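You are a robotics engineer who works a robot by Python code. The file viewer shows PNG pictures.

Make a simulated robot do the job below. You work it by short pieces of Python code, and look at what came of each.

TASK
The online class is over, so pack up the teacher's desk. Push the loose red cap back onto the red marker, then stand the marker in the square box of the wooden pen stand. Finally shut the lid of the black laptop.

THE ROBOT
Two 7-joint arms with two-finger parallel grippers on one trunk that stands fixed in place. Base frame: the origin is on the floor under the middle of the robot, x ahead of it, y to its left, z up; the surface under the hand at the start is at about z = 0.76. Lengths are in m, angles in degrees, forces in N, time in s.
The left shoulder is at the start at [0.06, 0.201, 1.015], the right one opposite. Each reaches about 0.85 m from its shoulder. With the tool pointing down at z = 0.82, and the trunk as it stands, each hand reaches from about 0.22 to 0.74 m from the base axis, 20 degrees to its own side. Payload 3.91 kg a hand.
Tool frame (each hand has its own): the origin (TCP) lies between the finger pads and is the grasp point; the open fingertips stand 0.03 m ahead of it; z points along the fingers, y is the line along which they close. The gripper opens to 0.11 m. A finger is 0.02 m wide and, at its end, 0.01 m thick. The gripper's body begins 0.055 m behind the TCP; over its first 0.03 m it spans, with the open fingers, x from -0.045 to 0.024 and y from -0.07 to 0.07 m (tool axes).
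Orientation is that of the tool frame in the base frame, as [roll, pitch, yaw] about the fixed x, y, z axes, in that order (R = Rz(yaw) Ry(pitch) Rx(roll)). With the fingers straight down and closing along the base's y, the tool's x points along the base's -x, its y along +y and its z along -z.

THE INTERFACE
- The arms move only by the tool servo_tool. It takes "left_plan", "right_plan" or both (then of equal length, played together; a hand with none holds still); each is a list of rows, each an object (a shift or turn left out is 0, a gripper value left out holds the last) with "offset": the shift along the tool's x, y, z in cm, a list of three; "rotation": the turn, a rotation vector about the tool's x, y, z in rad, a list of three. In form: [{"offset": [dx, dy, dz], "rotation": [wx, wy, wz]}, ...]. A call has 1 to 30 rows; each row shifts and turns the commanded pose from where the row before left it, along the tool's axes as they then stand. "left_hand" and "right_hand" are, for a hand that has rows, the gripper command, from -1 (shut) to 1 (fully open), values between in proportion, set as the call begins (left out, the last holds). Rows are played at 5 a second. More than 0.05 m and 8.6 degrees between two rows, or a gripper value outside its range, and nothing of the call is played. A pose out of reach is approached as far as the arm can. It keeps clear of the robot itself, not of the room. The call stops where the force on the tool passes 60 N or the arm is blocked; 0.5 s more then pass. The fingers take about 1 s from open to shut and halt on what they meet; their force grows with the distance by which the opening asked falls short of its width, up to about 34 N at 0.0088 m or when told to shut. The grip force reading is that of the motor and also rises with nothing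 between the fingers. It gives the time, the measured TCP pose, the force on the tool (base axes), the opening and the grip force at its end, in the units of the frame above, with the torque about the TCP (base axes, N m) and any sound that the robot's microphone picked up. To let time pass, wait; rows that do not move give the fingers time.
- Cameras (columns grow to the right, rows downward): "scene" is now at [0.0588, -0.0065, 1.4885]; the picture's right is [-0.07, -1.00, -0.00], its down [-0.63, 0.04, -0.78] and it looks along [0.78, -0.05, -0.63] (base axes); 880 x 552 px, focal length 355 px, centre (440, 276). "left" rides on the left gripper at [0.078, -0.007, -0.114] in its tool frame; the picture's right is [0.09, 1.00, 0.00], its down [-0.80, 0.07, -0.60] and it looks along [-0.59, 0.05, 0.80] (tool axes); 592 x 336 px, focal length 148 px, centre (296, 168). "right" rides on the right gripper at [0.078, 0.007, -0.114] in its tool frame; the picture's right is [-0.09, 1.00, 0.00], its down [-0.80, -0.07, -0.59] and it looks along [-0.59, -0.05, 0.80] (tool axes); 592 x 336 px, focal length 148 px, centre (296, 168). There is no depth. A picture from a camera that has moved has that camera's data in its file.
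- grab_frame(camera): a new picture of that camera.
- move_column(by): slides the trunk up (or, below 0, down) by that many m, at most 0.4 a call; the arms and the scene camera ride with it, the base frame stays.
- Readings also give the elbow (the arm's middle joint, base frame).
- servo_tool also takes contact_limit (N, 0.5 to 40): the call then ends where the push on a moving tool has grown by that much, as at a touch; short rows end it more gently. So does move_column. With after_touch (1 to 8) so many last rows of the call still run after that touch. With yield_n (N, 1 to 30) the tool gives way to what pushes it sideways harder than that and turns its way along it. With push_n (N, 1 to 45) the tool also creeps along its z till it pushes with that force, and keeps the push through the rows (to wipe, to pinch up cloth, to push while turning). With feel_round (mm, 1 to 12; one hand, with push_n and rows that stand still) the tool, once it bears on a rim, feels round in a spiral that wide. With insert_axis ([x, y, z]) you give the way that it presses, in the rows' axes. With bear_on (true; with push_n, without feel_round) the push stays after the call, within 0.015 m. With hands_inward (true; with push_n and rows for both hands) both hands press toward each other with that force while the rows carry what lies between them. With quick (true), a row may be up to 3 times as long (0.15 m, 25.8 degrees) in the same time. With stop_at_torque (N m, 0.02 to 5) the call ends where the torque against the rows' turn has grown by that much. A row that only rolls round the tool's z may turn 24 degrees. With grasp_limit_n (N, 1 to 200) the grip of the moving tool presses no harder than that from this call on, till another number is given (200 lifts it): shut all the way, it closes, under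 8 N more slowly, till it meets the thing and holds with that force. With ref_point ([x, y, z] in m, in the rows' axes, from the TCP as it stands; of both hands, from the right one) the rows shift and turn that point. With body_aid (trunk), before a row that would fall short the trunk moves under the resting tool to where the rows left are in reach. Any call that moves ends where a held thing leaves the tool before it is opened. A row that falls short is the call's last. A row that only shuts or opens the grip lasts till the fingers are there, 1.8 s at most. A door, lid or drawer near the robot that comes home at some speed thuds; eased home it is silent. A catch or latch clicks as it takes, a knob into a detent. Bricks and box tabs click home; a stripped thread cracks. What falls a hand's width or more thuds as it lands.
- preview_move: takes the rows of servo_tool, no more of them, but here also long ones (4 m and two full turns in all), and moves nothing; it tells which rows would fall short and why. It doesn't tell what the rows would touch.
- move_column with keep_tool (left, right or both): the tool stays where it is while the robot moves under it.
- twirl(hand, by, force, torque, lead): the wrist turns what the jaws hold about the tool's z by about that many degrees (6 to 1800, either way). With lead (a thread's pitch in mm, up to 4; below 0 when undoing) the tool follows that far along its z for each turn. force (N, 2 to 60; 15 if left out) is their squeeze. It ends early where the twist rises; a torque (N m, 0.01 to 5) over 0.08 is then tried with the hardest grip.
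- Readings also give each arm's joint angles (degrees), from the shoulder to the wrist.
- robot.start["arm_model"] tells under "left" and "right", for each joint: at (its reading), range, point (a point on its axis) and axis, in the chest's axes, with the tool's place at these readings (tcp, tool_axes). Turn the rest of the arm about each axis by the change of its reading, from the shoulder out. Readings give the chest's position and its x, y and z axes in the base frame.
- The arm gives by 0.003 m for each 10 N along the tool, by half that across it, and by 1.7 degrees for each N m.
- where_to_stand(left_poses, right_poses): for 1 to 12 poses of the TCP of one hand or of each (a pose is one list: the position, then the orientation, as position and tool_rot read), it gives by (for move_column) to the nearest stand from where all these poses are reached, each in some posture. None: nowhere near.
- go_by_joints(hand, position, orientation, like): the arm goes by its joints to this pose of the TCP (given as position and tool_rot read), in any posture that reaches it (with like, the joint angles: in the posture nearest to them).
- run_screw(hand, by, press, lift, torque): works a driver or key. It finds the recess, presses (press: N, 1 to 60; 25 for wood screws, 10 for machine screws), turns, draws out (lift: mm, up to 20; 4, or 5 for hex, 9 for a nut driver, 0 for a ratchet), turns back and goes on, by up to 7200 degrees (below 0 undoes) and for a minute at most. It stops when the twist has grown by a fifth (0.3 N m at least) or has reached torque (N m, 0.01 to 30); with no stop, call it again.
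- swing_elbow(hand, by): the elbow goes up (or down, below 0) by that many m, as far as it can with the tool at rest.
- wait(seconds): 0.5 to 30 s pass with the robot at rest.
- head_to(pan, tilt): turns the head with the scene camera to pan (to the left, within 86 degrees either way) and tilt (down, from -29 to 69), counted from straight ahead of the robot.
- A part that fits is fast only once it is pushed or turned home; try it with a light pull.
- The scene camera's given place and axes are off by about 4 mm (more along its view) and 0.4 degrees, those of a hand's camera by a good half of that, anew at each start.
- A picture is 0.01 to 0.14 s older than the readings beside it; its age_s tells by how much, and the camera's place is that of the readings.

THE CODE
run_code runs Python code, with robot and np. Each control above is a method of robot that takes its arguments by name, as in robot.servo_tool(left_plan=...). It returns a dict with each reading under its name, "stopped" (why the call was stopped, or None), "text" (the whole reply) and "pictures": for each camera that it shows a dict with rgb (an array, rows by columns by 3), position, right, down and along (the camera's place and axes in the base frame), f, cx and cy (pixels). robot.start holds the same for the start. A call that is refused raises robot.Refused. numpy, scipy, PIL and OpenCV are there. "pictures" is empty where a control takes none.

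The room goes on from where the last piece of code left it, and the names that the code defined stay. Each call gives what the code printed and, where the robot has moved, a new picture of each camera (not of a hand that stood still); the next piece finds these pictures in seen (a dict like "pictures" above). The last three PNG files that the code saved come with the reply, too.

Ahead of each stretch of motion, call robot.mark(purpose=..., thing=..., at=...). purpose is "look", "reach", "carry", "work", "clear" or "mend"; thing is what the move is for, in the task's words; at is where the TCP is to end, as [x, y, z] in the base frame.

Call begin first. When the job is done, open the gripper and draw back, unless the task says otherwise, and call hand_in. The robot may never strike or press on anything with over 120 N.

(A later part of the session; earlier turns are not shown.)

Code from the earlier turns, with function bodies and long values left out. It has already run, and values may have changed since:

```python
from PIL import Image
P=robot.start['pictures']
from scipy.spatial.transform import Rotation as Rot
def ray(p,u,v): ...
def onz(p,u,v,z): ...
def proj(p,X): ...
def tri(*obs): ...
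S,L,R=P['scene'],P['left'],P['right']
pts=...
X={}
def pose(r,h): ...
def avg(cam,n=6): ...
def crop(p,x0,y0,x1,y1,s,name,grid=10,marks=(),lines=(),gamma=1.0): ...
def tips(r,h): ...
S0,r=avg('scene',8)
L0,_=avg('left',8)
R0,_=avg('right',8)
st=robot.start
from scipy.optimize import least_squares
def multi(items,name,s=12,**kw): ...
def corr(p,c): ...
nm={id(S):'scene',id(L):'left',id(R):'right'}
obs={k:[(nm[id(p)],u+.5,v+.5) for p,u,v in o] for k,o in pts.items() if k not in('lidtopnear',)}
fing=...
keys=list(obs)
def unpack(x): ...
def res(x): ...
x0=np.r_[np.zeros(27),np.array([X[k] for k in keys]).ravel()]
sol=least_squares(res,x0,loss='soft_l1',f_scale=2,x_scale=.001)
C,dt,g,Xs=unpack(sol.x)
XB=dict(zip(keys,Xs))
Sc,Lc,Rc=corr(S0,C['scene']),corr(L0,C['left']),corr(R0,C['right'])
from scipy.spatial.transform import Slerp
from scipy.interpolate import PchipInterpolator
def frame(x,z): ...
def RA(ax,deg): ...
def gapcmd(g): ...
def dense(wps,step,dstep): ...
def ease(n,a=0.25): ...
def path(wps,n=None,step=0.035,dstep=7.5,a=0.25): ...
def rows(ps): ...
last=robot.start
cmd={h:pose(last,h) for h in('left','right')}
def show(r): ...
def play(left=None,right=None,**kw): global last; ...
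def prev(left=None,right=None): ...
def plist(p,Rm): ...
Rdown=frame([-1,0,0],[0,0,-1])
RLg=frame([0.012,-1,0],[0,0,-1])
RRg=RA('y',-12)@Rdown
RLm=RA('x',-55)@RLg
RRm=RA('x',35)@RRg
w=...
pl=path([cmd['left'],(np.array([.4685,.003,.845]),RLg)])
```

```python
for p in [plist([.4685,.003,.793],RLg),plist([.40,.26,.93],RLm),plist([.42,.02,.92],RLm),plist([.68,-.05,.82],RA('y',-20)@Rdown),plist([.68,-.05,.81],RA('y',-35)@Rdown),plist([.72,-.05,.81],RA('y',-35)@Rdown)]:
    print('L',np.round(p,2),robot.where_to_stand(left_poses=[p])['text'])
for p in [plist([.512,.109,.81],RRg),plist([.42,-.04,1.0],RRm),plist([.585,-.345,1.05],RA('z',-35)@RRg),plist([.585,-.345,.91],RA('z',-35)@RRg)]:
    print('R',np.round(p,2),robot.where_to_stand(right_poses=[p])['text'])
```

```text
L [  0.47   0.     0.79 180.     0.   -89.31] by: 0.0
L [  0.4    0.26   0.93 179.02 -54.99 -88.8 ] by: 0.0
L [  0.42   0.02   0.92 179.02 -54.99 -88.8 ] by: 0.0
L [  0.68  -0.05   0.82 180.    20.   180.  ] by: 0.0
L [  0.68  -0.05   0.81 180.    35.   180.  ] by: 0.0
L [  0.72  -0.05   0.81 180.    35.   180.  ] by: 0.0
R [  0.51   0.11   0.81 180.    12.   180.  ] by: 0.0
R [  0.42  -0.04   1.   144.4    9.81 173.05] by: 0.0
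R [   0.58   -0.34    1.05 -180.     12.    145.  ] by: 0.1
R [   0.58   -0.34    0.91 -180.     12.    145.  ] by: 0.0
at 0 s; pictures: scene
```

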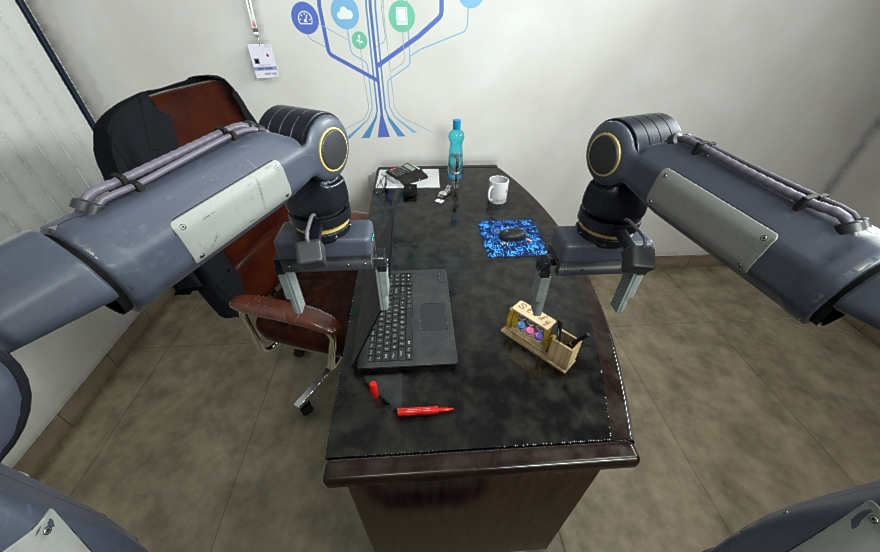

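```python
for tilt in (12,16,20,25):
  for yaw in (-15,-45,45):
    out=[]
    for z in (0.98,1.01,1.04):
        out.append(robot.where_to_stand(right_poses=[plist([.589,-.347,z],RA('z',yaw)@RA('y',-tilt)@Rdown)])['text'])
    print(tilt,yaw,out)
multi([(S0,535,305,600,380),(R0,243,128,290,180)],'a.png',12,grid=5,gamma=.6)
multi([(L0,112,108,180,158)],'b.png',14,grid=5,gamma=.6)
```

```text
12 -15 ['by: 0.1', 'by: 0.1', 'by: 0.1']
12 -45 ['by: 0.1', 'by: 0.1', 'by: 0.1']
12 45 ['by: 0.1', 'by: 0.1', 'by: 0.1']
16 -15 ['by: 0.0', 'by: 0.1', 'by: 0.1']
16 -45 ['by: 0.1', 'by: 0.1', 'by: 0.1']
16 45 ['by: 0.1', 'by: 0.1', 'by: 0.1']
20 -15 ['by: 0.0', 'by: 0.0', 'by: 0.1']
20 -45 ['by: 0.0', 'by: 0.0', 'by: 0.1']
20 45 ['by: 0.1', 'by: 0.1', 'by: 0.1']
25 -15 ['by: 0.0', 'by: 0.0', 'by: 0.0']
25 -45 ['by: 0.0', 'by: 0.0', 'by: 0.0']
25 45 ['by: 0.1', 'by: 0.1', 'by: 0.1']
at 0 s; pictures: scene, a.png, b.png
```

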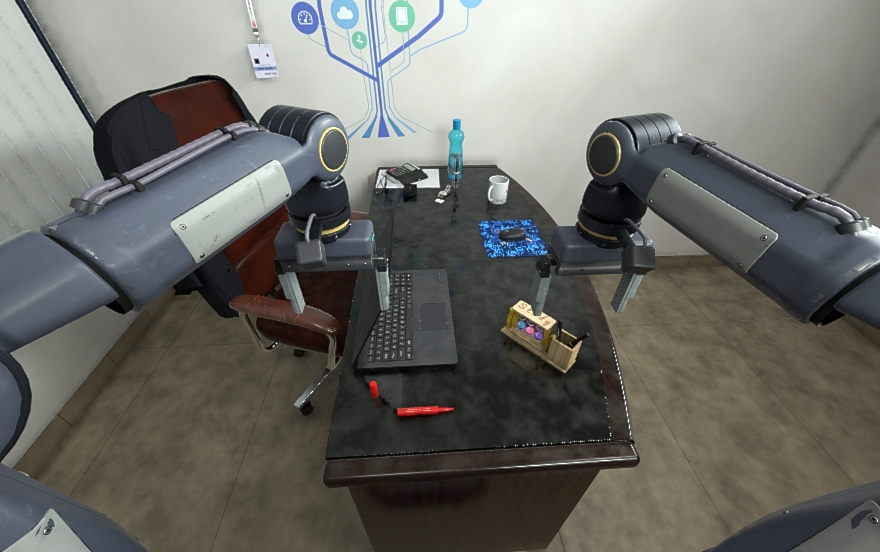

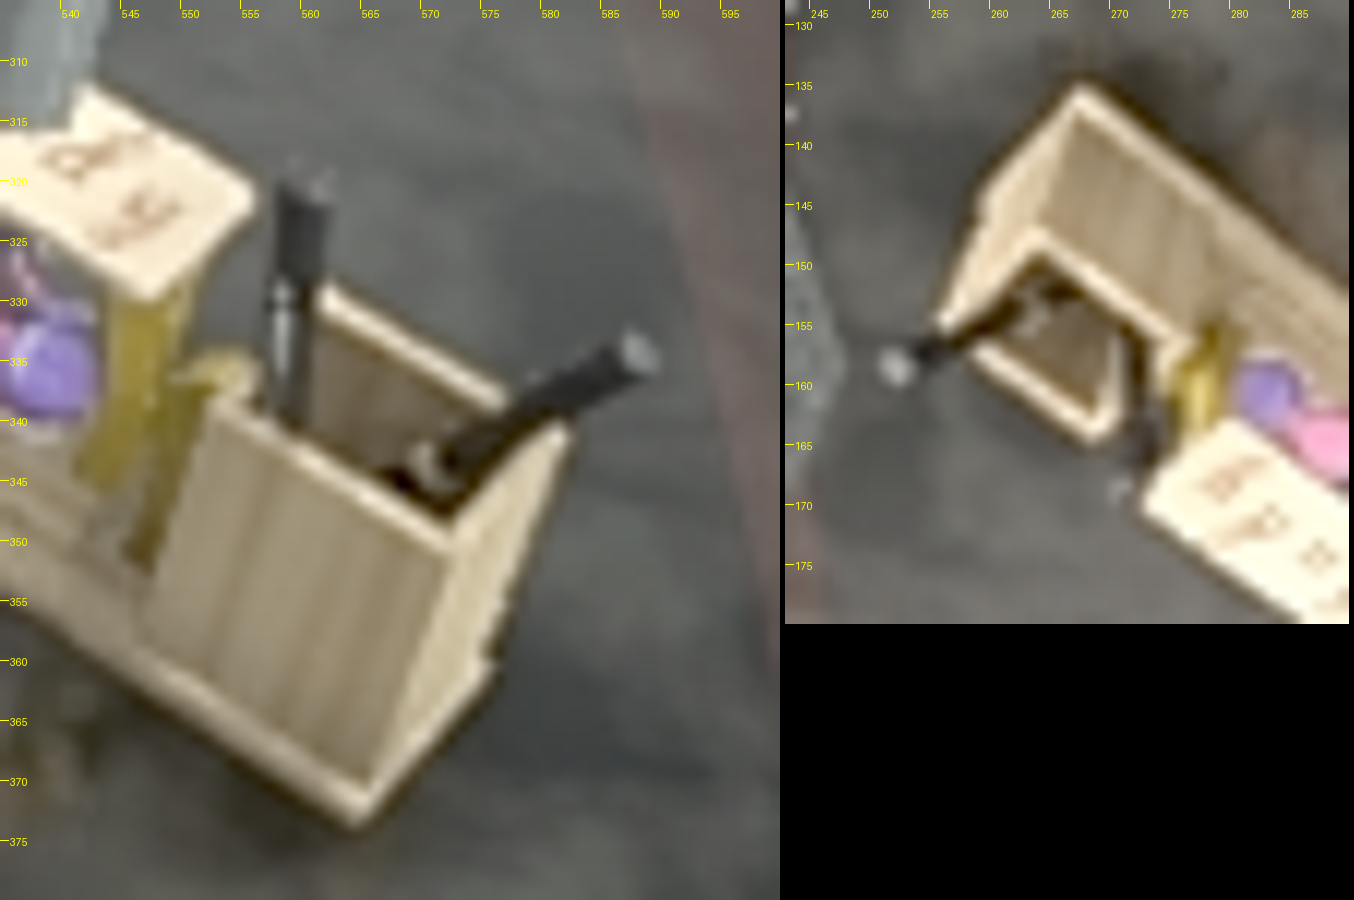

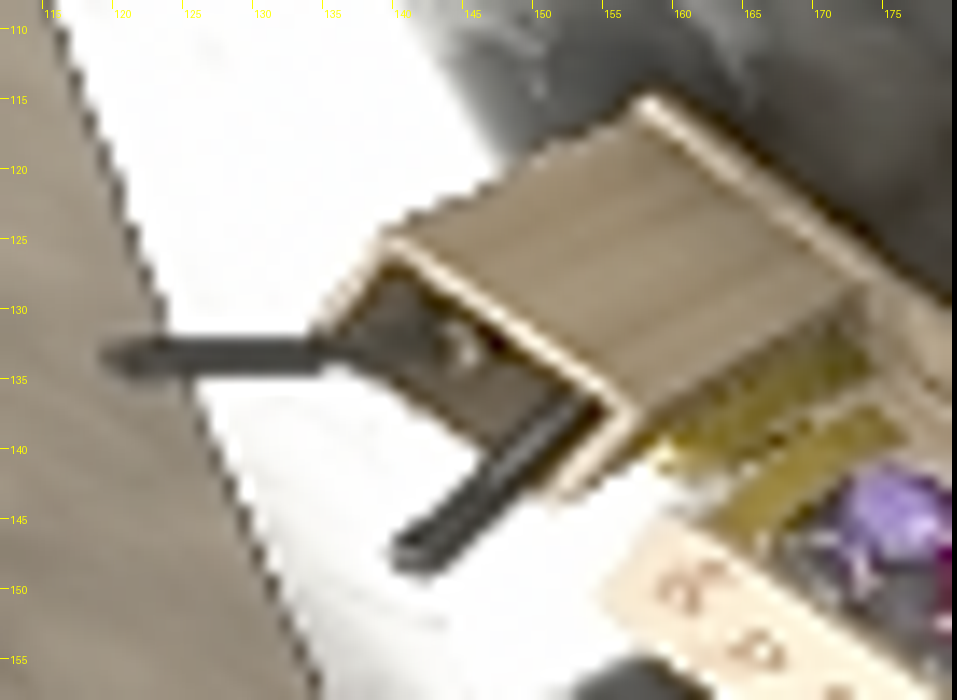

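```python
RRg=RA('y',-25)@Rdown
robot.mark(purpose='reach',thing='red marker',at=[.4685,.003,.793])
r=play(left=pl,left_hand=gapcmd(0.05))
L1,_=avg('left');S1,_=avg('scene');r1=dict(last)
crop(corr(L1,C['left']),230,40,370,200,6,'a.png',marks=[XB['tip'],XB['shoulder'],XB['butt'],XB['captop']],lines=tips(last,'left'))
```

```text
t: 4.4
left_position: [0.4688, 0.0027, 0.8473]
left_tool_rot: [180.0, 0.0, -89.8]
left_contact_force: [-0.3, 0.8, -0.2]
left_moment: [-0.02, 0.01, 0.01]
left_finger_gap: 0.0499
left_grasp_force: 0.2
left_joint angles: [-38.4, 52.1, -18.1, 91.6, -5.2, 46.8, 120.1]
left_elbow: [0.2709, 0.1179, 1.2677]
right_position: [0.4114, -0.2328, 1.1513]
right_tool_rot: [179.9, -0.2, 180.0]
right_contact_force: [-0.4, -0.2, -1.0]
right_moment: [-0.02, -0.03, 0.04]
right_finger_gap: 0.11
right_grasp_force: 0.1
right_joint angles: [10.1, 9.4, 29.0, 82.0, -23.6, 96.1, 17.6]
right_elbow: [0.1135, -0.3243, 1.3245]
left joints allow a turn about the tool's z of: [330.0, -100.0]
trunk travel left (down, up): [-0.459, 0.131]
chest position: [0.0003, -0.0025, 1.0149]
chest axes: [[1.0, 0.0, -0.0018], [0.0, 1.0, 0.0007], [0.0018, -0.0007, 1.0]]
head pan, tilt: [-3.9, 38.8]
left off aim mm [ 0.3 -0.3  2.3] deg [-0.    0.   -0.49]
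at 4 s; pictures: scene, left, a.png
```

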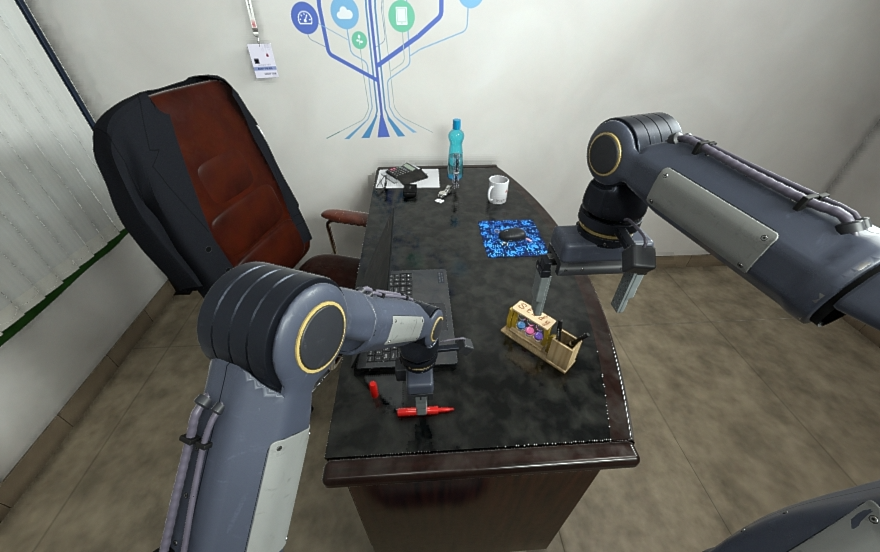

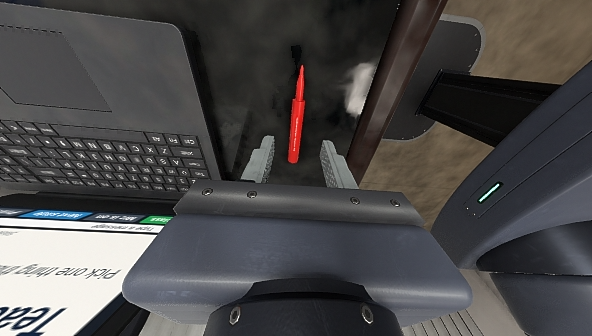

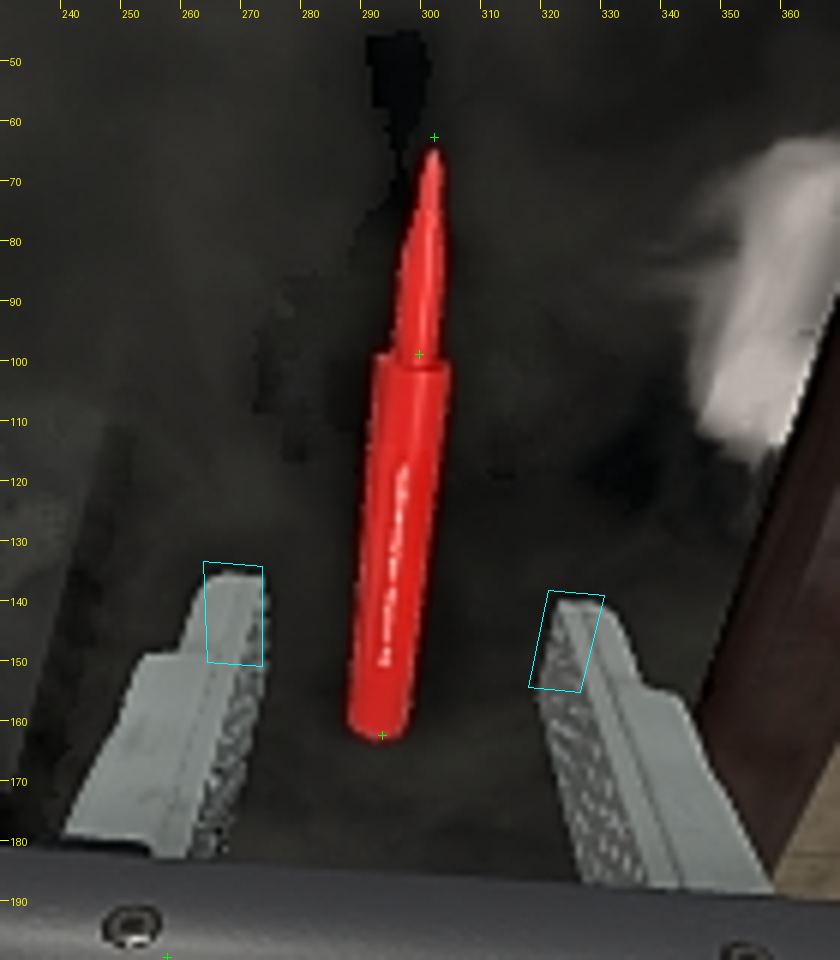

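```python
R1,_=avg('right')
print(R1['position'],R1['along'],S1['position'],S1['along'])
t,Rm=pose(last,'left'); print(Rm.T@(L1['position']-t),Rm.T@L1['right'],Rm.T@L1['down'],Rm.T@L1['along'])
L1c=corr(L1,C['left'])
print('tip',tri((L1c,302.5,64.3),(Sc,454,408.9),(Lc,238.7,97.5),(Rc,349,105.7)))
print('sh',tri((L1c,298.7,99.5),(Sc,438.5,409.7),(Lc,249.8,98.2),(Rc,360.5,104.5)))
print('butt',tri((L1c,293,158.5),(Sc,397.5,412.2),(Lc,279,101),(Rc,390,102)))
for a,b in [((292.4,100),(305,101)),((287.8,157),(298.2,158))]:
    print(np.linalg.norm(onz(L1c,*a,.77)-onz(L1c,*b,.77)))
print(onz(L1c,302.5,64.3,.77),onz(L1c,298.7,99.5,.77),onz(L1c,293,158.5,.77))
crop(corr(S1,C['scene']),335,185,475,300,7,'a.png',gamma=.55)
```

```text
[ 0.3363 -0.2244  1.2674] [ 0.5903 -0.0515 -0.8056] [ 0.0592 -0.0071  1.4885] [ 0.7762 -0.0531 -0.6282]
[ 0.077  -0.0067 -0.1149] [ 0.0889  0.996  -0.0016] [-0.8003  0.0706 -0.5954] [-0.5929  0.0542  0.8034]
tip (array([ 0.4697, -0.0683,  0.7679]), [array([ 0. , -0.8]), array([ 0.2, -0. ]), array([ 0.2, -0.2]), array([0.2, 0.1])])
sh (array([ 0.469 , -0.0336,  0.7693]), [array([ 0.9, -0.6]), array([ 0., -0.]), array([0.2, 0.1]), array([0. , 0.3])])
butt (array([0.4696, 0.0563, 0.766 ]), [array([-0.1,  1.3]), array([0. , 0.4]), array([-0.,  0.]), array([-0.7,  0.2])])
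0.015144455141255002
0.015927487373592578
[ 0.4697 -0.0676  0.77  ] [ 0.47  -0.033  0.77 ] [0.4698 0.0512 0.77  ]
at 4 s; pictures: a.png
```

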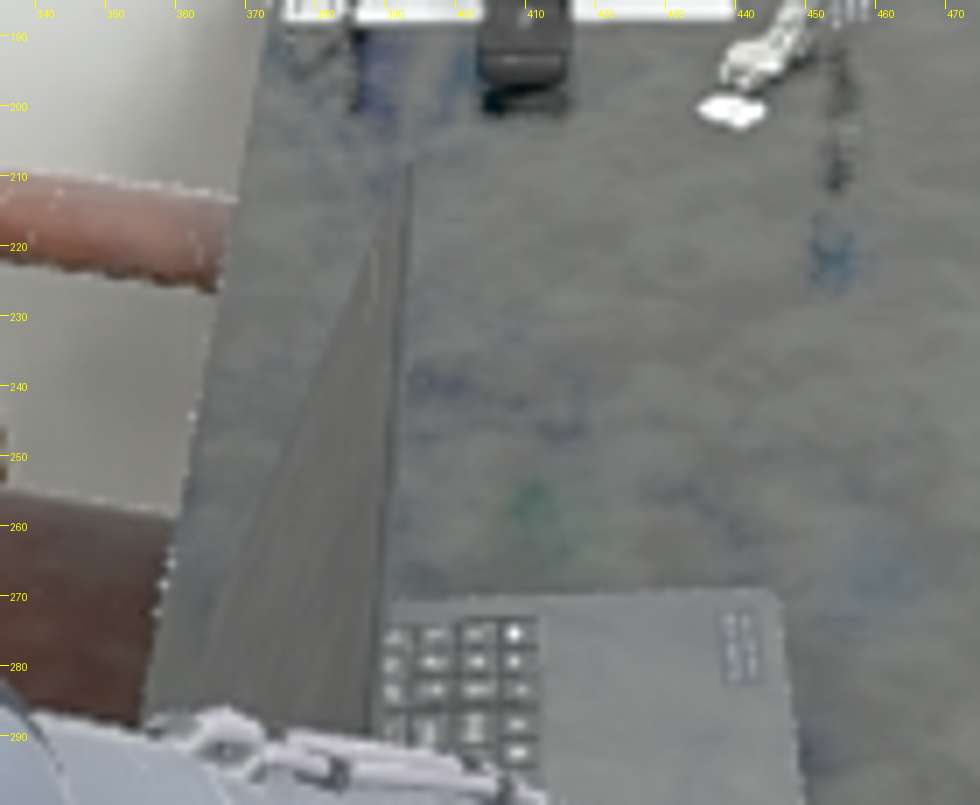

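```python
robot.mark(purpose='reach',thing='red marker',at=[.4695,.003,.792])
r=play(left=path([cmd['left'],(np.array([.4695,.003,.7915]),RLg)],n=5),contact_limit=6)
if not r['stopped']:
    r=play(left=[cmd['left']]*2,left_hand=-1)
L2,_=avg('left')
crop(corr(L2,C['left']),240,30,360,200,6,'a.png',lines=tips(last,'left'))
```

```text
t: 7.0
left_position: [0.4673, 0.001, 0.7933]
left_tool_rot: [179.8, 0.1, -89.2]
left_contact_force: [0.2, 0.4, -0.4]
left_moment: [-0.04, -0.03, -0.03]
left_finger_gap: 0.0499
left_grasp_force: 0.0
left_joint angles: [-36.5, 58.5, -17.9, 92.1, -4.4, 39.8, 120.2]
left_elbow: [0.2907, 0.1021, 1.2422]
right_position: [0.4114, -0.2329, 1.1513]
right_tool_rot: [179.9, -0.2, 180.0]
right_contact_force: [-0.3, -0.1, -0.1]
right_moment: [0.0, 0.02, -0.02]
right_finger_gap: 0.11
right_grasp_force: 0.0
right_joint angles: [10.1, 9.4, 29.0, 82.0, -23.6, 96.1, 17.6]
right_elbow: [0.1135, -0.3243, 1.3245]
left joints allow a turn about the tool's z of: [330.0, -100.0]
trunk travel left (down, up): [-0.459, 0.131]
chest position: [0.0004, -0.0026, 1.0148]
chest axes: [[1.0, 0.0, -0.0018], [0.0, 1.0, 0.0008], [0.0018, -0.0008, 1.0]]
head pan, tilt: [-3.9, 38.8]
left off aim mm [-2.2 -2.   1.8] deg [0.1  0.2  0.11]
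t: 8.2
left_position: [0.4671, 0.0012, 0.7933]
left_tool_rot: [179.9, 0.2, -89.2]
left_contact_force: [0.1, -0.3, -0.1]
left_mean force: [0.0, -0.1, -0.03]
left_moment: [0.0, 0.01, -0.03]
left_finger_gap: 0.0134
left_grasp_force: 34.3
left_joint angles: [-36.7, 58.4, -18.1, 92.2, -4.4, 39.6, 120.3]
left_elbow: [0.2893, 0.0998, 1.2409]
right_position: [0.4115, -0.2328, 1.1512]
right_tool_rot: [179.9, -0.2, 180.0]
right_contact_force: [0.4, -0.4, 0.8]
right_mean force: [0.03, -0.02, -0.03]
right_moment: [-0.03, 0.0, -0.01]
right_finger_gap: 0.11
right_grasp_force: 0.1
right_joint angles: [10.1, 9.4, 29.0, 82.0, -23.6, 96.1, 17.6]
right_elbow: [0.1135, -0.3243, 1.3245]
left joints allow a turn about the tool's z of: [330.0, -100.0]
trunk travel left (down, up): [-0.459, 0.131]
chest position: [0.0004, -0.0026, 1.0148]
chest axes: [[1.0, 0.0, -0.0019], [0.0, 1.0, 0.0008], [0.0019, -0.0008, 1.0]]
head pan, tilt: [-3.9, 38.8]
left off aim mm [-2.4 -1.8  1.8] deg [0.2  0.1  0.11]
at 8 s; pictures: scene, left, a.png
```

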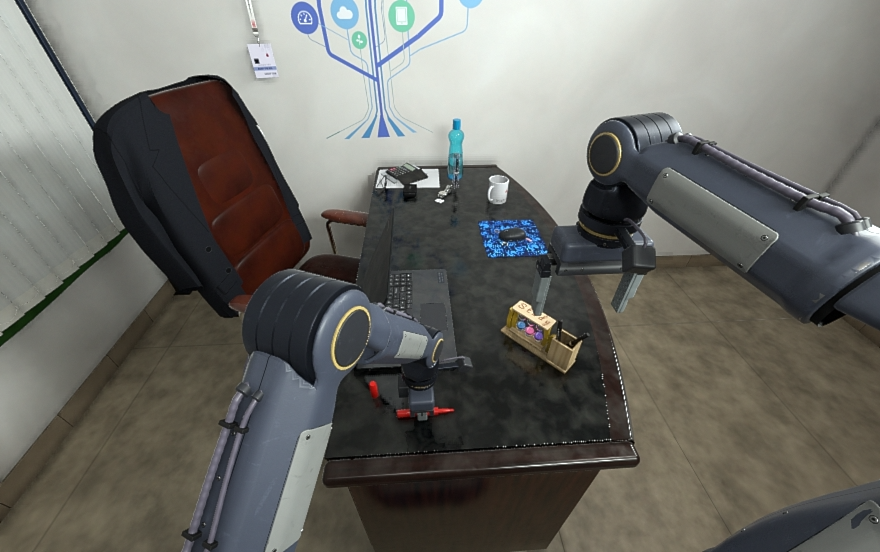

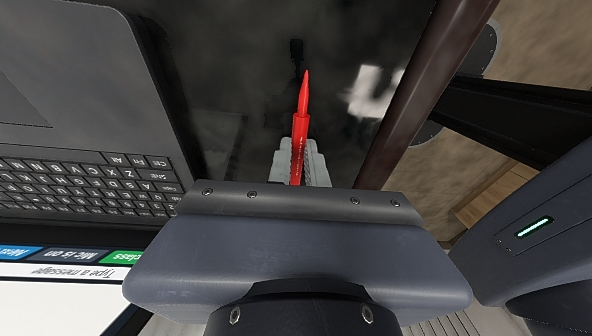

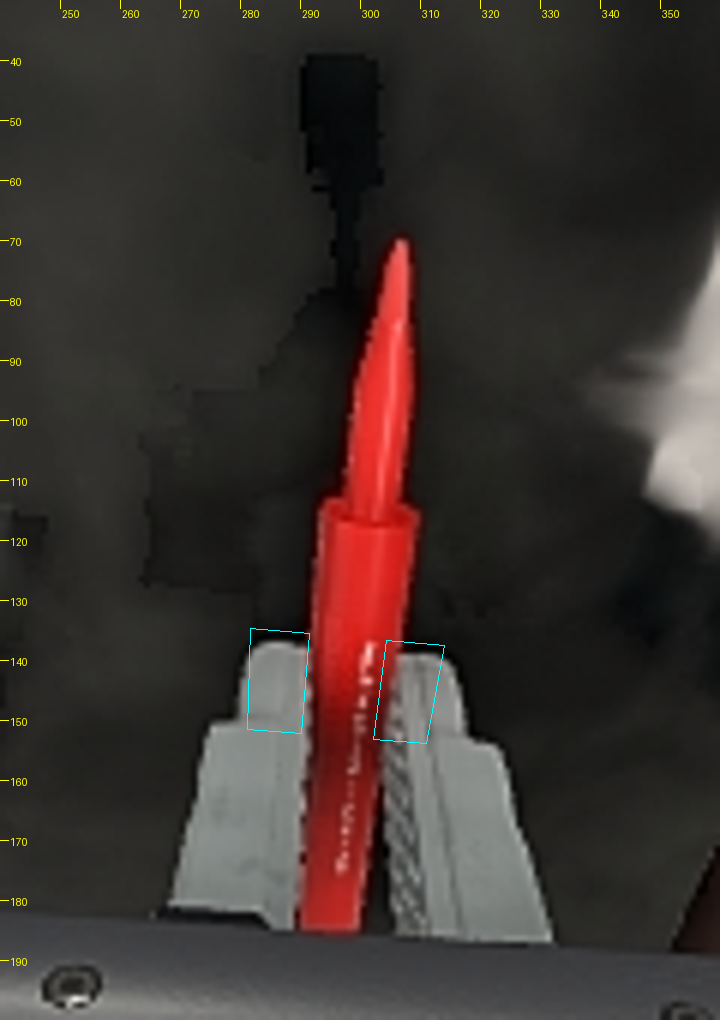

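```python
capxy=np.array([.518,.1087])
gR=np.r_[capxy,.791]-0.016*RRg[:,2]
preR=gR-0.055*RRg[:,2]
pL=path([cmd['left'],(np.array([.46,.015,.875]),RA('x',-6)@RLg),(np.array([.40,.30,.95]),RLm)],n=18)
pR=path([cmd['right'],(preR,RRg)],n=18)
pL=pL+[pL[-1]]*6; pR=[pR[0]]*6+pR
def handpts(extra=()):
    g=[[x,y,z] for x in(-.045,-.01,.024) for y in np.linspace(-.07,.07,5) for z in(-.055,-.085,-.11)]
    g+=[[0,y,z] for y in(-.04,0,.04) for z in(-.03,0,.03)]+[[x,y,z] for x in(.06,.1) for y in(-.025,.025) for z in(-.1,-.135)]
    g+=[[.06*np.cos(a),.06*np.sin(a),z] for a in np.arange(0,6.2,.8) for z in(-.16,-.2,-.25)]
    return np.array(g+list(extra))
HL=handpts([[.07,0,.024],[-.055,0,.024]]);HR=handpts()
from scipy.spatial.distance import cdist
print([round(cdist(a[0]+HL@a[1].T,b[0]+HR@b[1].T).min(),3) for a,b in zip(pL,pR)])
print(gR,preR)
r=prev(pL,pR)
```

```text
[np.float64(0.167), np.float64(0.166), np.float64(0.164), np.float64(0.162), np.float64(0.163), np.float64(0.161), np.float64(0.163), np.float64(0.172), np.float64(0.184), np.float64(0.191), np.float64(0.2), np.float64(0.198), np.float64(0.196), np.float64(0.198), np.float64(0.199), np.float64(0.196), np.float64(0.189), np.float64(0.177), np.float64(0.158), np.float64(0.132), np.float64(0.107), np.float64(0.092), np.float64(0.084), np.float64(0.078), np.float64(0.075)]
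[0.5112 0.1087 0.8055] [0.488  0.1087 0.8553]
every row is in reach
at 8 s; pictures: scene
```

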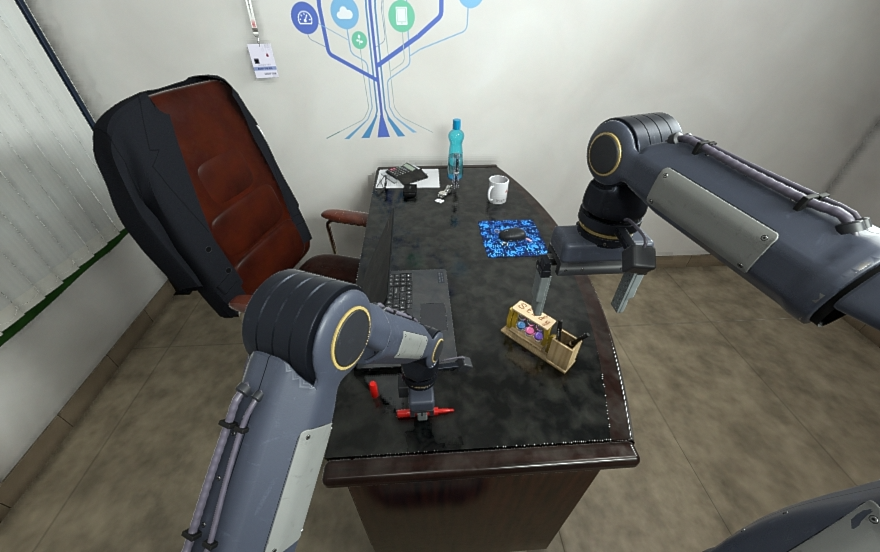

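```python
pL=path([cmd['left'],(np.array([.46,.015,.875]),RA('x',-6)@RLg),(np.array([.41,.285,.94]),RLm)],n=18)
pR=path([cmd['right'],(preR,RRg)],n=19)
pL=pL+[pL[-1]]*5; pR=[pR[0]]*4+pR
robot.mark(purpose='reach',thing='red cap',at=[float(v) for v in gR])
r=play(pL,pR,right_hand=gapcmd(0.05))
R3,_=avg('right');L3,_=avg('left');S3,_=avg('scene');r3=dict(last)
crop(corr(R3,C['right']),240,90,360,200,8,'a.png',marks=[XB['captop'],XB['capbot']],lines=tips(last,'right'))
```

```text
t: 13.7
left_position: [0.4081, 0.2857, 0.9422]
left_tool_rot: [178.9, -54.8, -88.5]
left_contact_force: [-0.3, 0.1, 0.4]
left_moment: [0.01, -0.01, 0.01]
left_finger_gap: 0.0134
left_grasp_force: 34.1
left_joint angles: [31.0, 26.4, -2.0, 97.4, 30.2, 78.6, 45.8]
left_elbow: [0.189, 0.3762, 1.2739]
right_position: [0.4883, 0.1084, 0.8552]
right_tool_rot: [-179.8, 24.9, -179.8]
right_contact_force: [-1.0, -0.4, -0.4]
right_moment: [-0.02, 0.01, 0.0]
right_finger_gap: 0.0498
right_grasp_force: 0.1
right_joint angles: [-30.5, 58.8, 16.1, 89.8, -69.0, 48.2, 89.1]
right_elbow: [0.309, -0.1224, 1.2311]
left joints allow a turn about the tool's z of: [300.0, -140.0]
right joints allow a turn about the tool's z of: [170.0, -260.0]
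trunk travel left (down, up): [-0.459, 0.131]
chest position: [0.0026, 0.0011, 1.0143]
chest axes: [[1.0, 0.0, -0.0019], [0.0, 1.0, -0.0012], [0.0019, 0.0012, 1.0]]
head pan, tilt: [-3.9, 38.8]
left off aim mm [-1.9  0.7  2.2] deg [0.19 0.07 0.2 ]
right off aim mm [ 0.3 -0.3 -0.1] deg [-0.18  0.1   0.12]
at 14 s; pictures: scene, right, left, a.png
```

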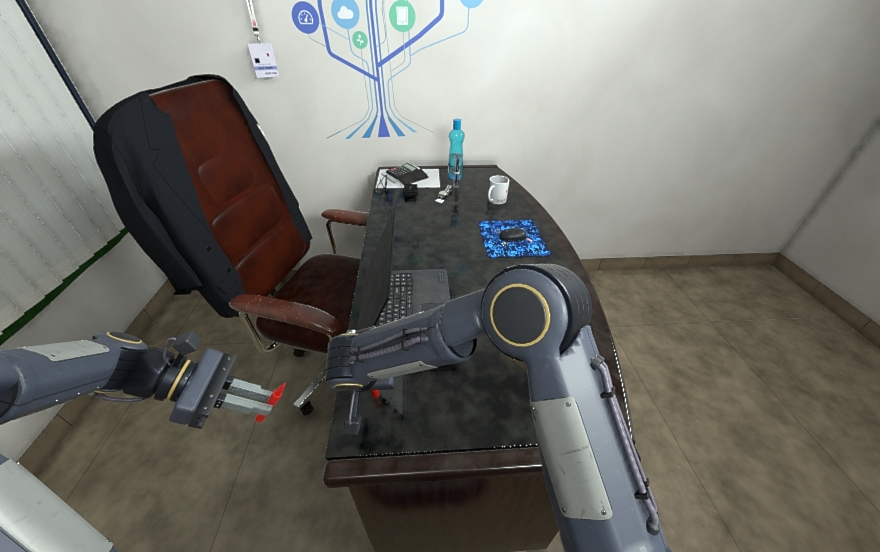

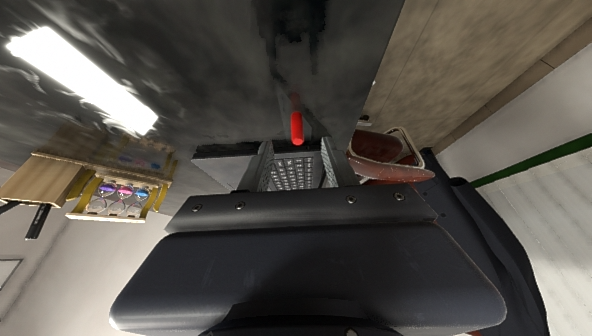

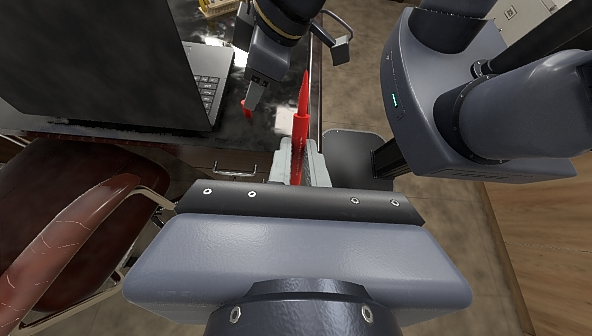

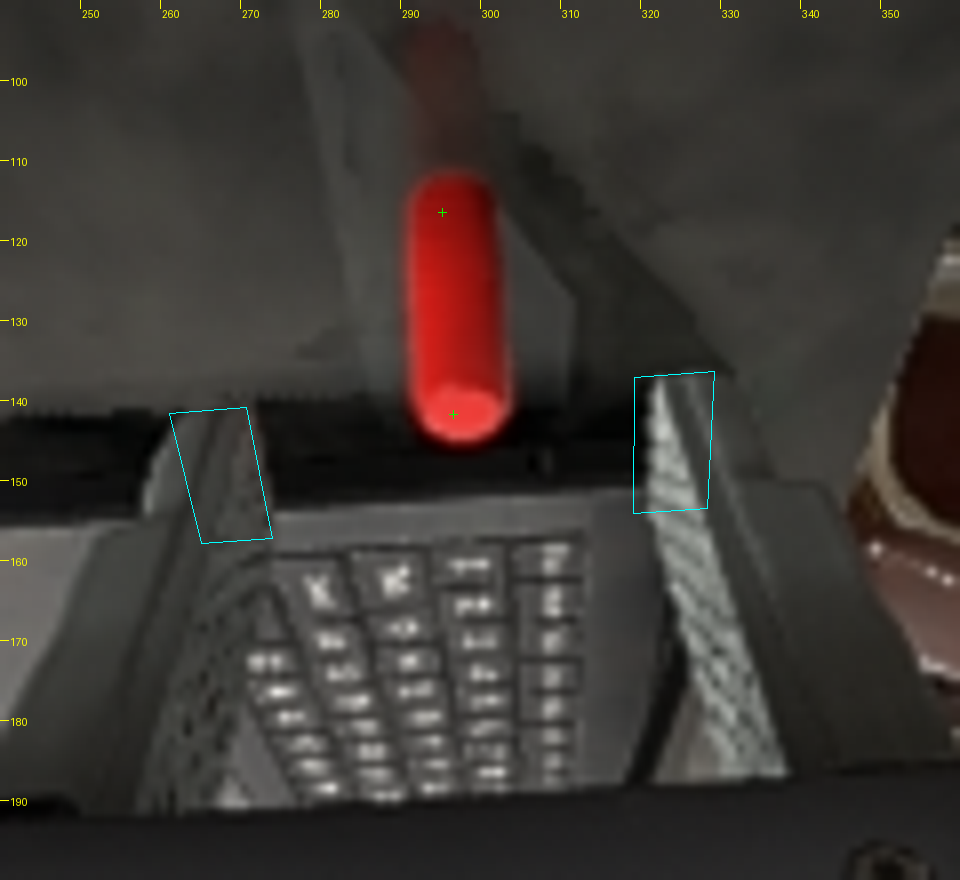

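```python
TC={}
for h,p in(('left',Lc),('right',Rc)):
    t,Rm=pose(st,h);t=t+dt[h]
    TC[h]=dict(position=Rm.T@(p['position']-t),right=Rm.T@p['right'],down=Rm.T@p['down'],along=Rm.T@p['along'],f=p['f'],cx=p['cx'],cy=p['cy'])
    print(h,TC[h])
def handcam(h,ps,img=None):
    t,Rm=ps;c=TC[h];q=dict(c)
    q['position']=t+Rm@c['position']
    for k in('right','down','along'):q[k]=Rm@c[k]
    if img is not None:q['rgb']=img['rgb']
    return q
R3c=handcam('right',pose(last,'right'),R3);L3c=handcam('left',pose(last,'left'),L3)
print(tri((R3c,297.7,141.5),(Sc,372.9,383.3),(Lc,293.9,122.2),(Rc,408.5,120.2)))
print(tri((R3c,296.2,115),(Sc,375.2,395.5),(Lc,294.2,117),(Rc,401.3,116.3)))
print(onz(R3c,296.2,111.2,.76), np.linalg.norm(onz(R3c,291.3,140,.803)-onz(R3c,304,139.2,.803)))
crop(L3c,170,0,370,160,5,'a.png',marks=[XB['captop'],XB['capbot']],lines=tips(last,'right'),gamma=.7)
crop(R3c,0,130,190,250,6,'b.png',gamma=.7)
```

```text
left {'position': array([ 0.0773, -0.0081, -0.1143]), 'right': array([0.0903, 0.9959, 0.004 ]), 'down': array([-0.7991,  0.0748, -0.5965]), 'along': array([-0.5943,  0.0506,  0.8026]), 'f': 148.4, 'cx': 296.0, 'cy': 168.0}
right {'position': array([ 0.0759,  0.0049, -0.1093]), 'right': array([-0.0833,  0.9965, -0.001 ]), 'down': array([-0.8006, -0.0674, -0.5954]), 'along': array([-0.5933, -0.0488,  0.8034]), 'f': 148.4, 'cx': 296.0, 'cy': 168.0}
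(array([0.5188, 0.1085, 0.8059]), [array([ 0., -0.]), array([0.2, 0.5]), array([ 0. , -0.1]), array([0.2, 0.4])])
(array([0.5168, 0.1087, 0.7632]), [array([0.4, 0.8]), array([-0.1, -0.2]), array([0. , 0.2]), array([-0.2, -0.6])])
[0.5119 0.1087 0.76  ] 0.01583757400172534
at 14 s; pictures: a.png, b.png
```

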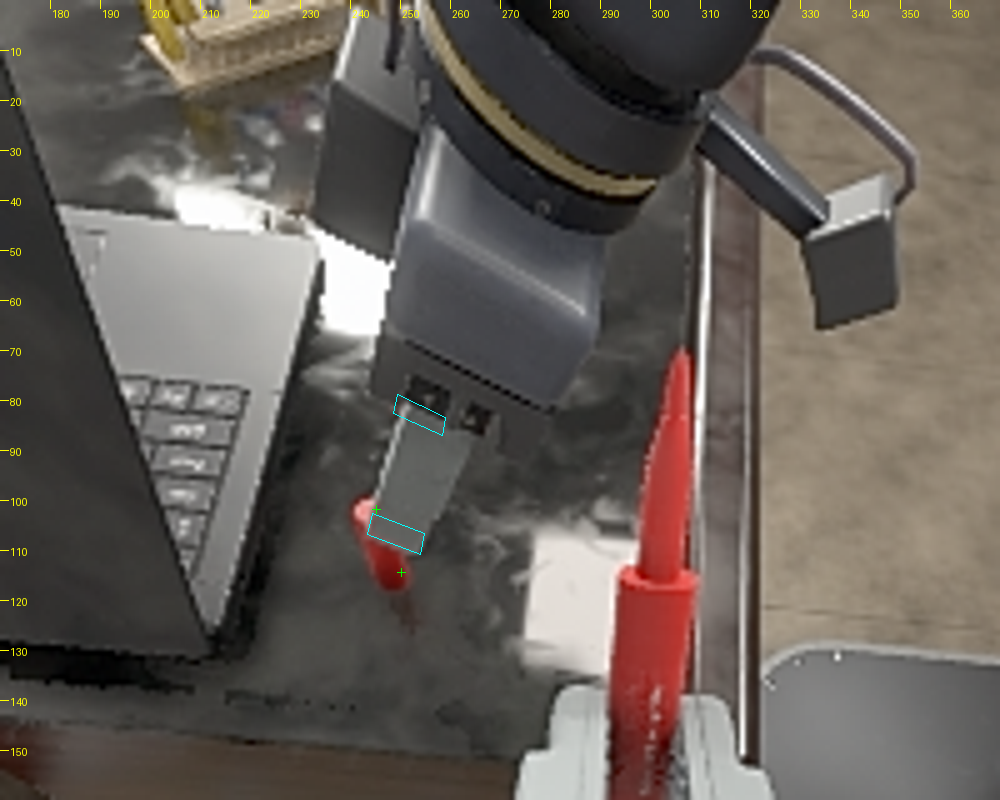

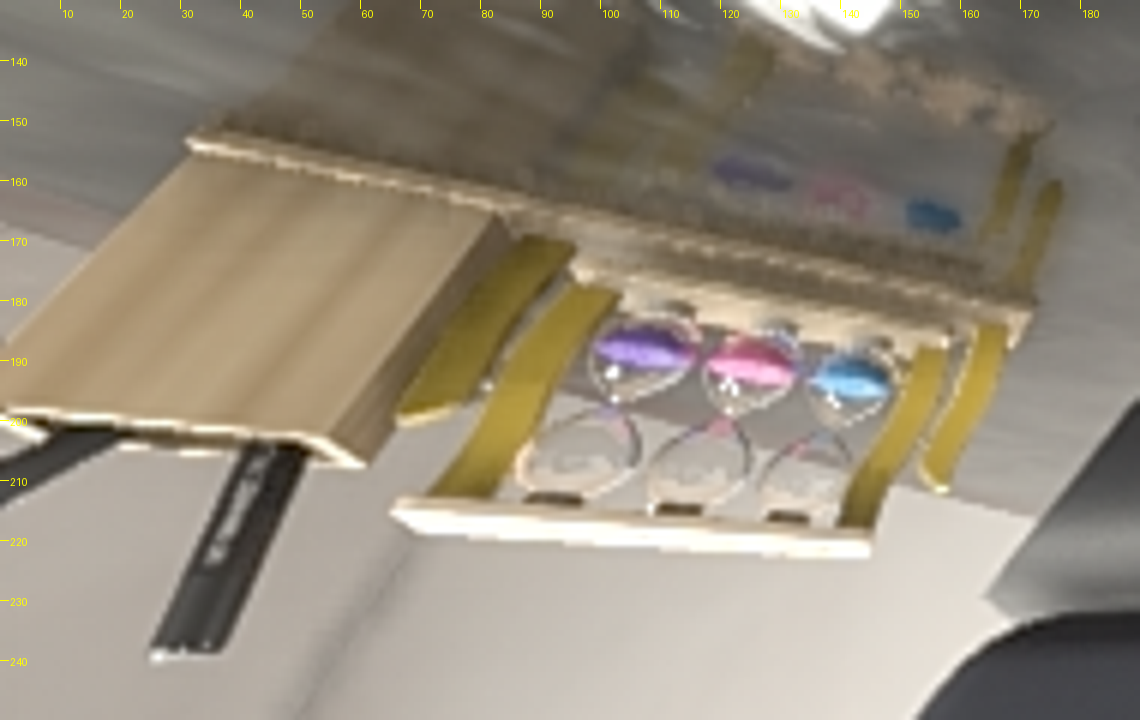

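```python
capxy=np.array([.5195,.1086]); gR=np.r_[capxy,.7915]-0.016*RRg[:,2]
robot.mark(purpose='reach',thing='red cap',at=[float(v) for v in gR])
r=play(right=path([cmd['right'],(gR,RRg)],n=6))
R4,_=avg('right');L4,_=avg('left');r4=dict(last)
if not r['stopped'] and np.linalg.norm(pose(last,'right')[0]-gR)<.004:
    r=play(right=[cmd['right']]*2,right_hand=-1)
R5,_=avg('right');L5,_=avg('left');r5=dict(last)
multi([(R4,260,110,335,185),(R5,260,110,335,185)],'a.png',8)
multi([(L4,210,70,285,145),(L5,210,70,285,145)],'b.png',8)
```

```text
t: 15.2
left_position: [0.4081, 0.2858, 0.9422]
left_tool_rot: [178.9, -54.9, -88.6]
left_contact_force: [-0.4, 0.1, 0.6]
left_moment: [0.01, 0.05, 0.06]
left_finger_gap: 0.0134
left_grasp_force: 34.1
left_joint angles: [31.0, 26.3, -2.0, 97.4, 30.2, 78.6, 45.8]
left_elbow: [0.189, 0.3762, 1.2739]
right_position: [0.5111, 0.109, 0.8062]
right_tool_rot: [-179.7, 24.9, -179.8]
right_contact_force: [0.3, 0.0, -0.5]
right_moment: [0.02, 0.0, -0.02]
right_finger_gap: 0.0498
right_grasp_force: 0.1
right_joint angles: [-29.4, 65.7, 12.9, 85.2, -72.0, 44.0, 89.7]
right_elbow: [0.3274, -0.1091, 1.1965]
right joints allow a turn about the tool's z of: [170.0, -260.0]
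trunk travel left (down, up): [-0.459, 0.131]
chest position: [0.0027, 0.0012, 1.0143]
chest axes: [[1.0, 0.0, -0.0021], [0.0, 1.0, -0.0014], [0.0021, 0.0014, 1.0]]
head pan, tilt: [-3.9, 38.8]
right off aim mm [-1.6  0.4  0.2] deg [-0.27  0.1   0.07]
t: 16.2
left_position: [0.4081, 0.2858, 0.9422]
left_tool_rot: [178.9, -54.9, -88.6]
left_contact_force: [-0.1, 0.2, -0.4]
left_mean force: [0.04, 0.12, -0.13]
left_moment: [0.03, 0.0, -0.03]
left_finger_gap: 0.0134
left_grasp_force: 34.2
left_joint angles: [31.0, 26.3, -2.0, 97.4, 30.2, 78.6, 45.8]
left_elbow: [0.189, 0.3762, 1.2739]
right_position: [0.5114, 0.1089, 0.8063]
right_tool_rot: [180.0, 25.3, -179.9]
right_contact_force: [0.9, 0.1, 1.9]
right_mean force: [0.1, 0.04, 0.39]
right_moment: [-0.01, -0.02, 0.01]
right_finger_gap: 0.0143
right_grasp_force: 34.5
right_joint angles: [-29.6, 65.5, 12.6, 85.6, -72.5, 43.4, 90.4]
right_elbow: [0.3275, -0.1063, 1.197]
right joints allow a turn about the tool's z of: [170.0, -260.0]
trunk travel left (down, up): [-0.459, 0.131]
chest position: [0.0026, 0.0012, 1.0144]
chest axes: [[1.0, 0.0, -0.002], [0.0, 1.0, -0.0013], [0.002, 0.0013, 1.0]]
head pan, tilt: [-3.9, 38.8]
right off aim mm [-1.3  0.3  0.3] deg [ 0.  -0.3  0.1]
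at 16 s; pictures: scene, right, a.png, b.png
```

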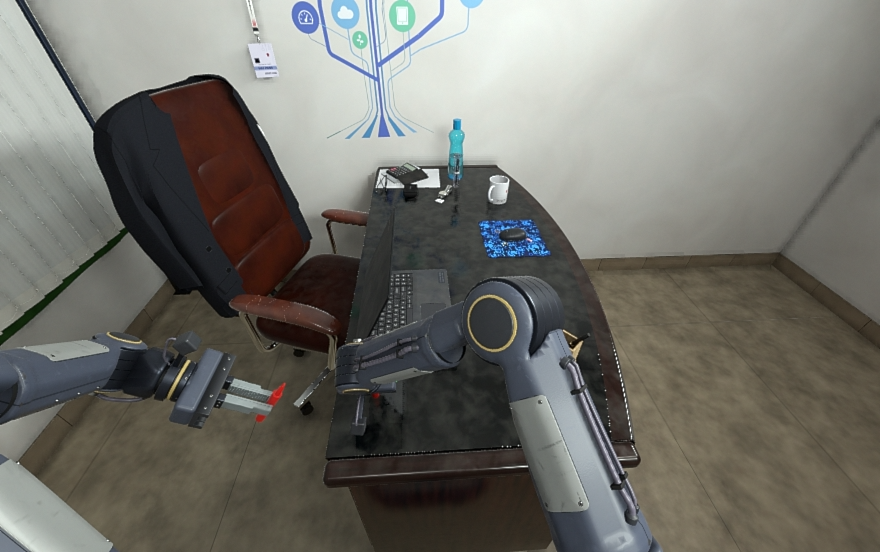

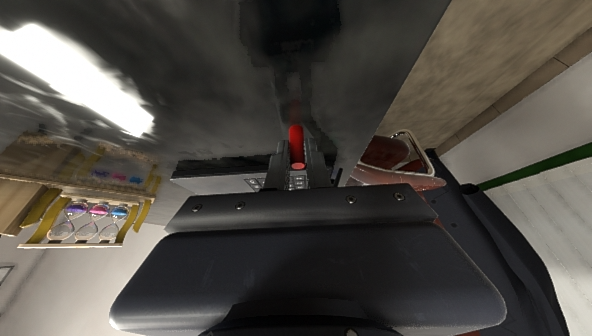

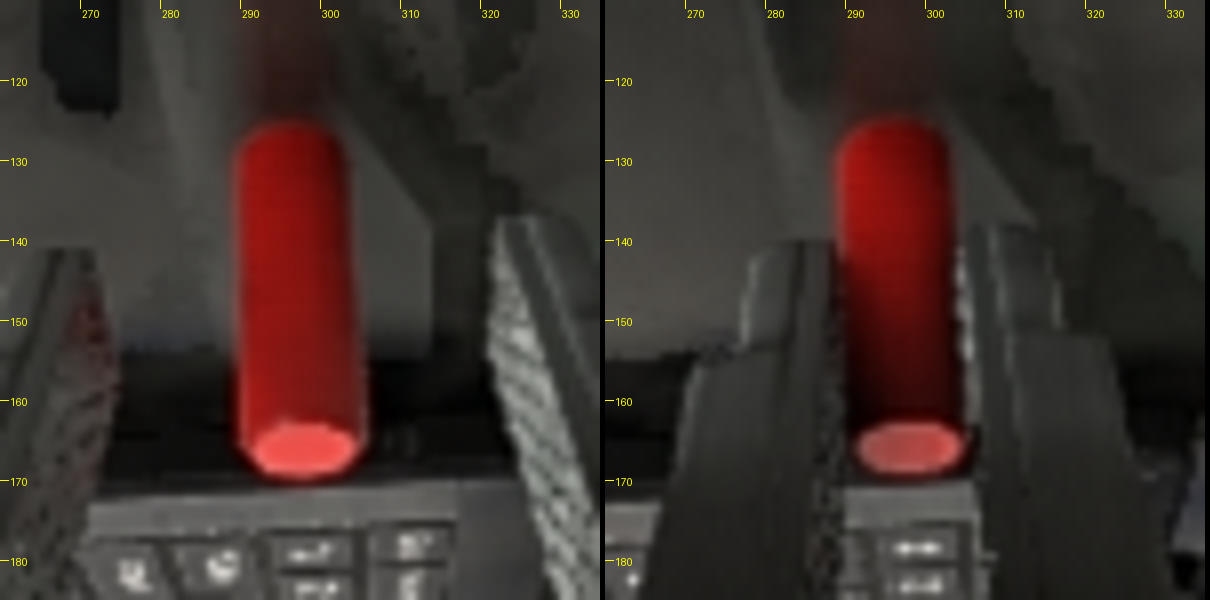

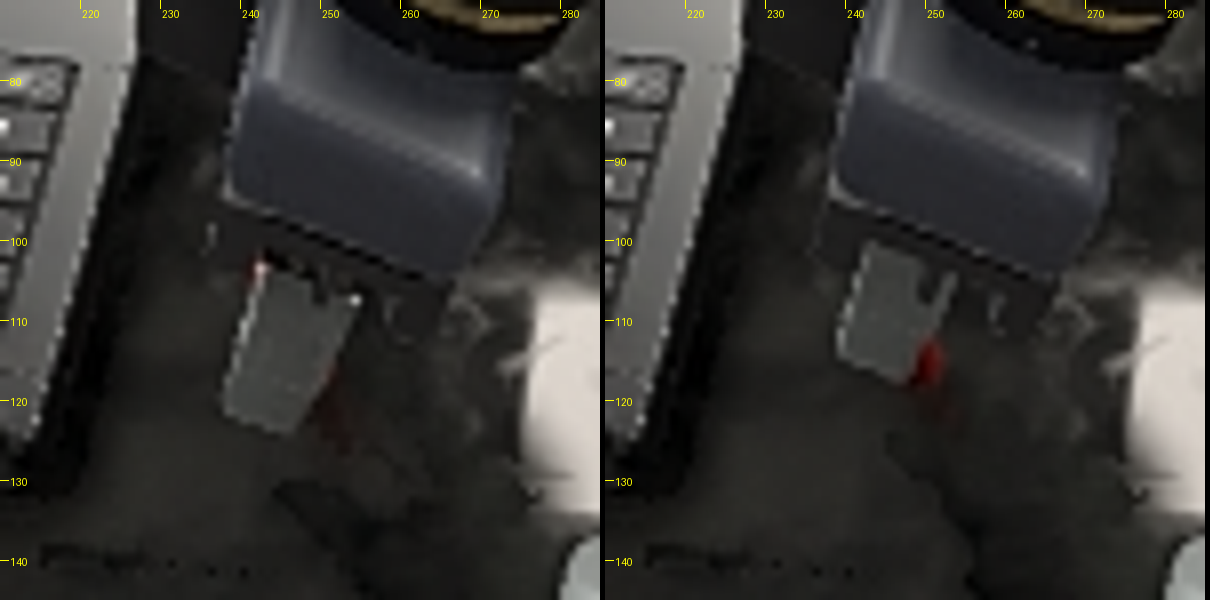

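```python
mouthT=RRg.T@(np.r_[capxy,.76]-gR); capdT=RRg.T@np.array([0,0,-1.])
tipT=np.array([.070,0,.0245]); print(mouthT,capdT)
RLm=RA('x',-55)@frame([0,-1,0],[0,0,-1]); RRm=RA('x',35)@RRg
d=RLm[:,0]; print(d,RRm@capdT)
tipW=np.array([.43,.07,.98])
mL=tipW-RLm@tipT; mR=tipW+0.008*d-RRm@mouthT
print(mL,mR)
pR=path([cmd['right'],(gR+[-.008,0,.05],RA('x',2)@RRg),(mR,RRm)],n=14)
pL=path([cmd['left'],(mL,RLm)],n=10)
pR=pR+[pR[-1]]*3;pL=[pL[0]]*7+pL
HR=np.array([p for p in handpts([mouthT]) if not(abs(p[1])==.04 and p[2]>-.04)]);HL=np.array([p for p in handpts([tipT,[-.055,0,.024]]) if not(abs(p[1])==.04 and p[2]>-.04)])
print([float(round(cdist(a[0]+HL@a[1].T,b[0]+HR@b[1].T).min(),3)) for a,b in zip(pL,pR)])
print('seated', cdist(mL+HL[:-2]@RLm.T,mR-.045*d+HR[:-1]@RRm.T).min())
r=prev(pL,pR)
```

```text
[0.0133 0.     0.0445] [0.4226 0.     0.9063]
[ 0.     -0.5736  0.8192] [-0.      0.5736 -0.8192]
[0.43   0.1302 0.9367] [0.4232 0.039  1.0242]
[0.06, 0.06, 0.063, 0.067, 0.065, 0.062, 0.069, 0.075, 0.081, 0.09, 0.1, 0.095, 0.077, 0.06, 0.041, 0.022, 0.011, 0.008]
seated 0.05243765952644908
every row is in reach
at 16 s; pictures: scene
```

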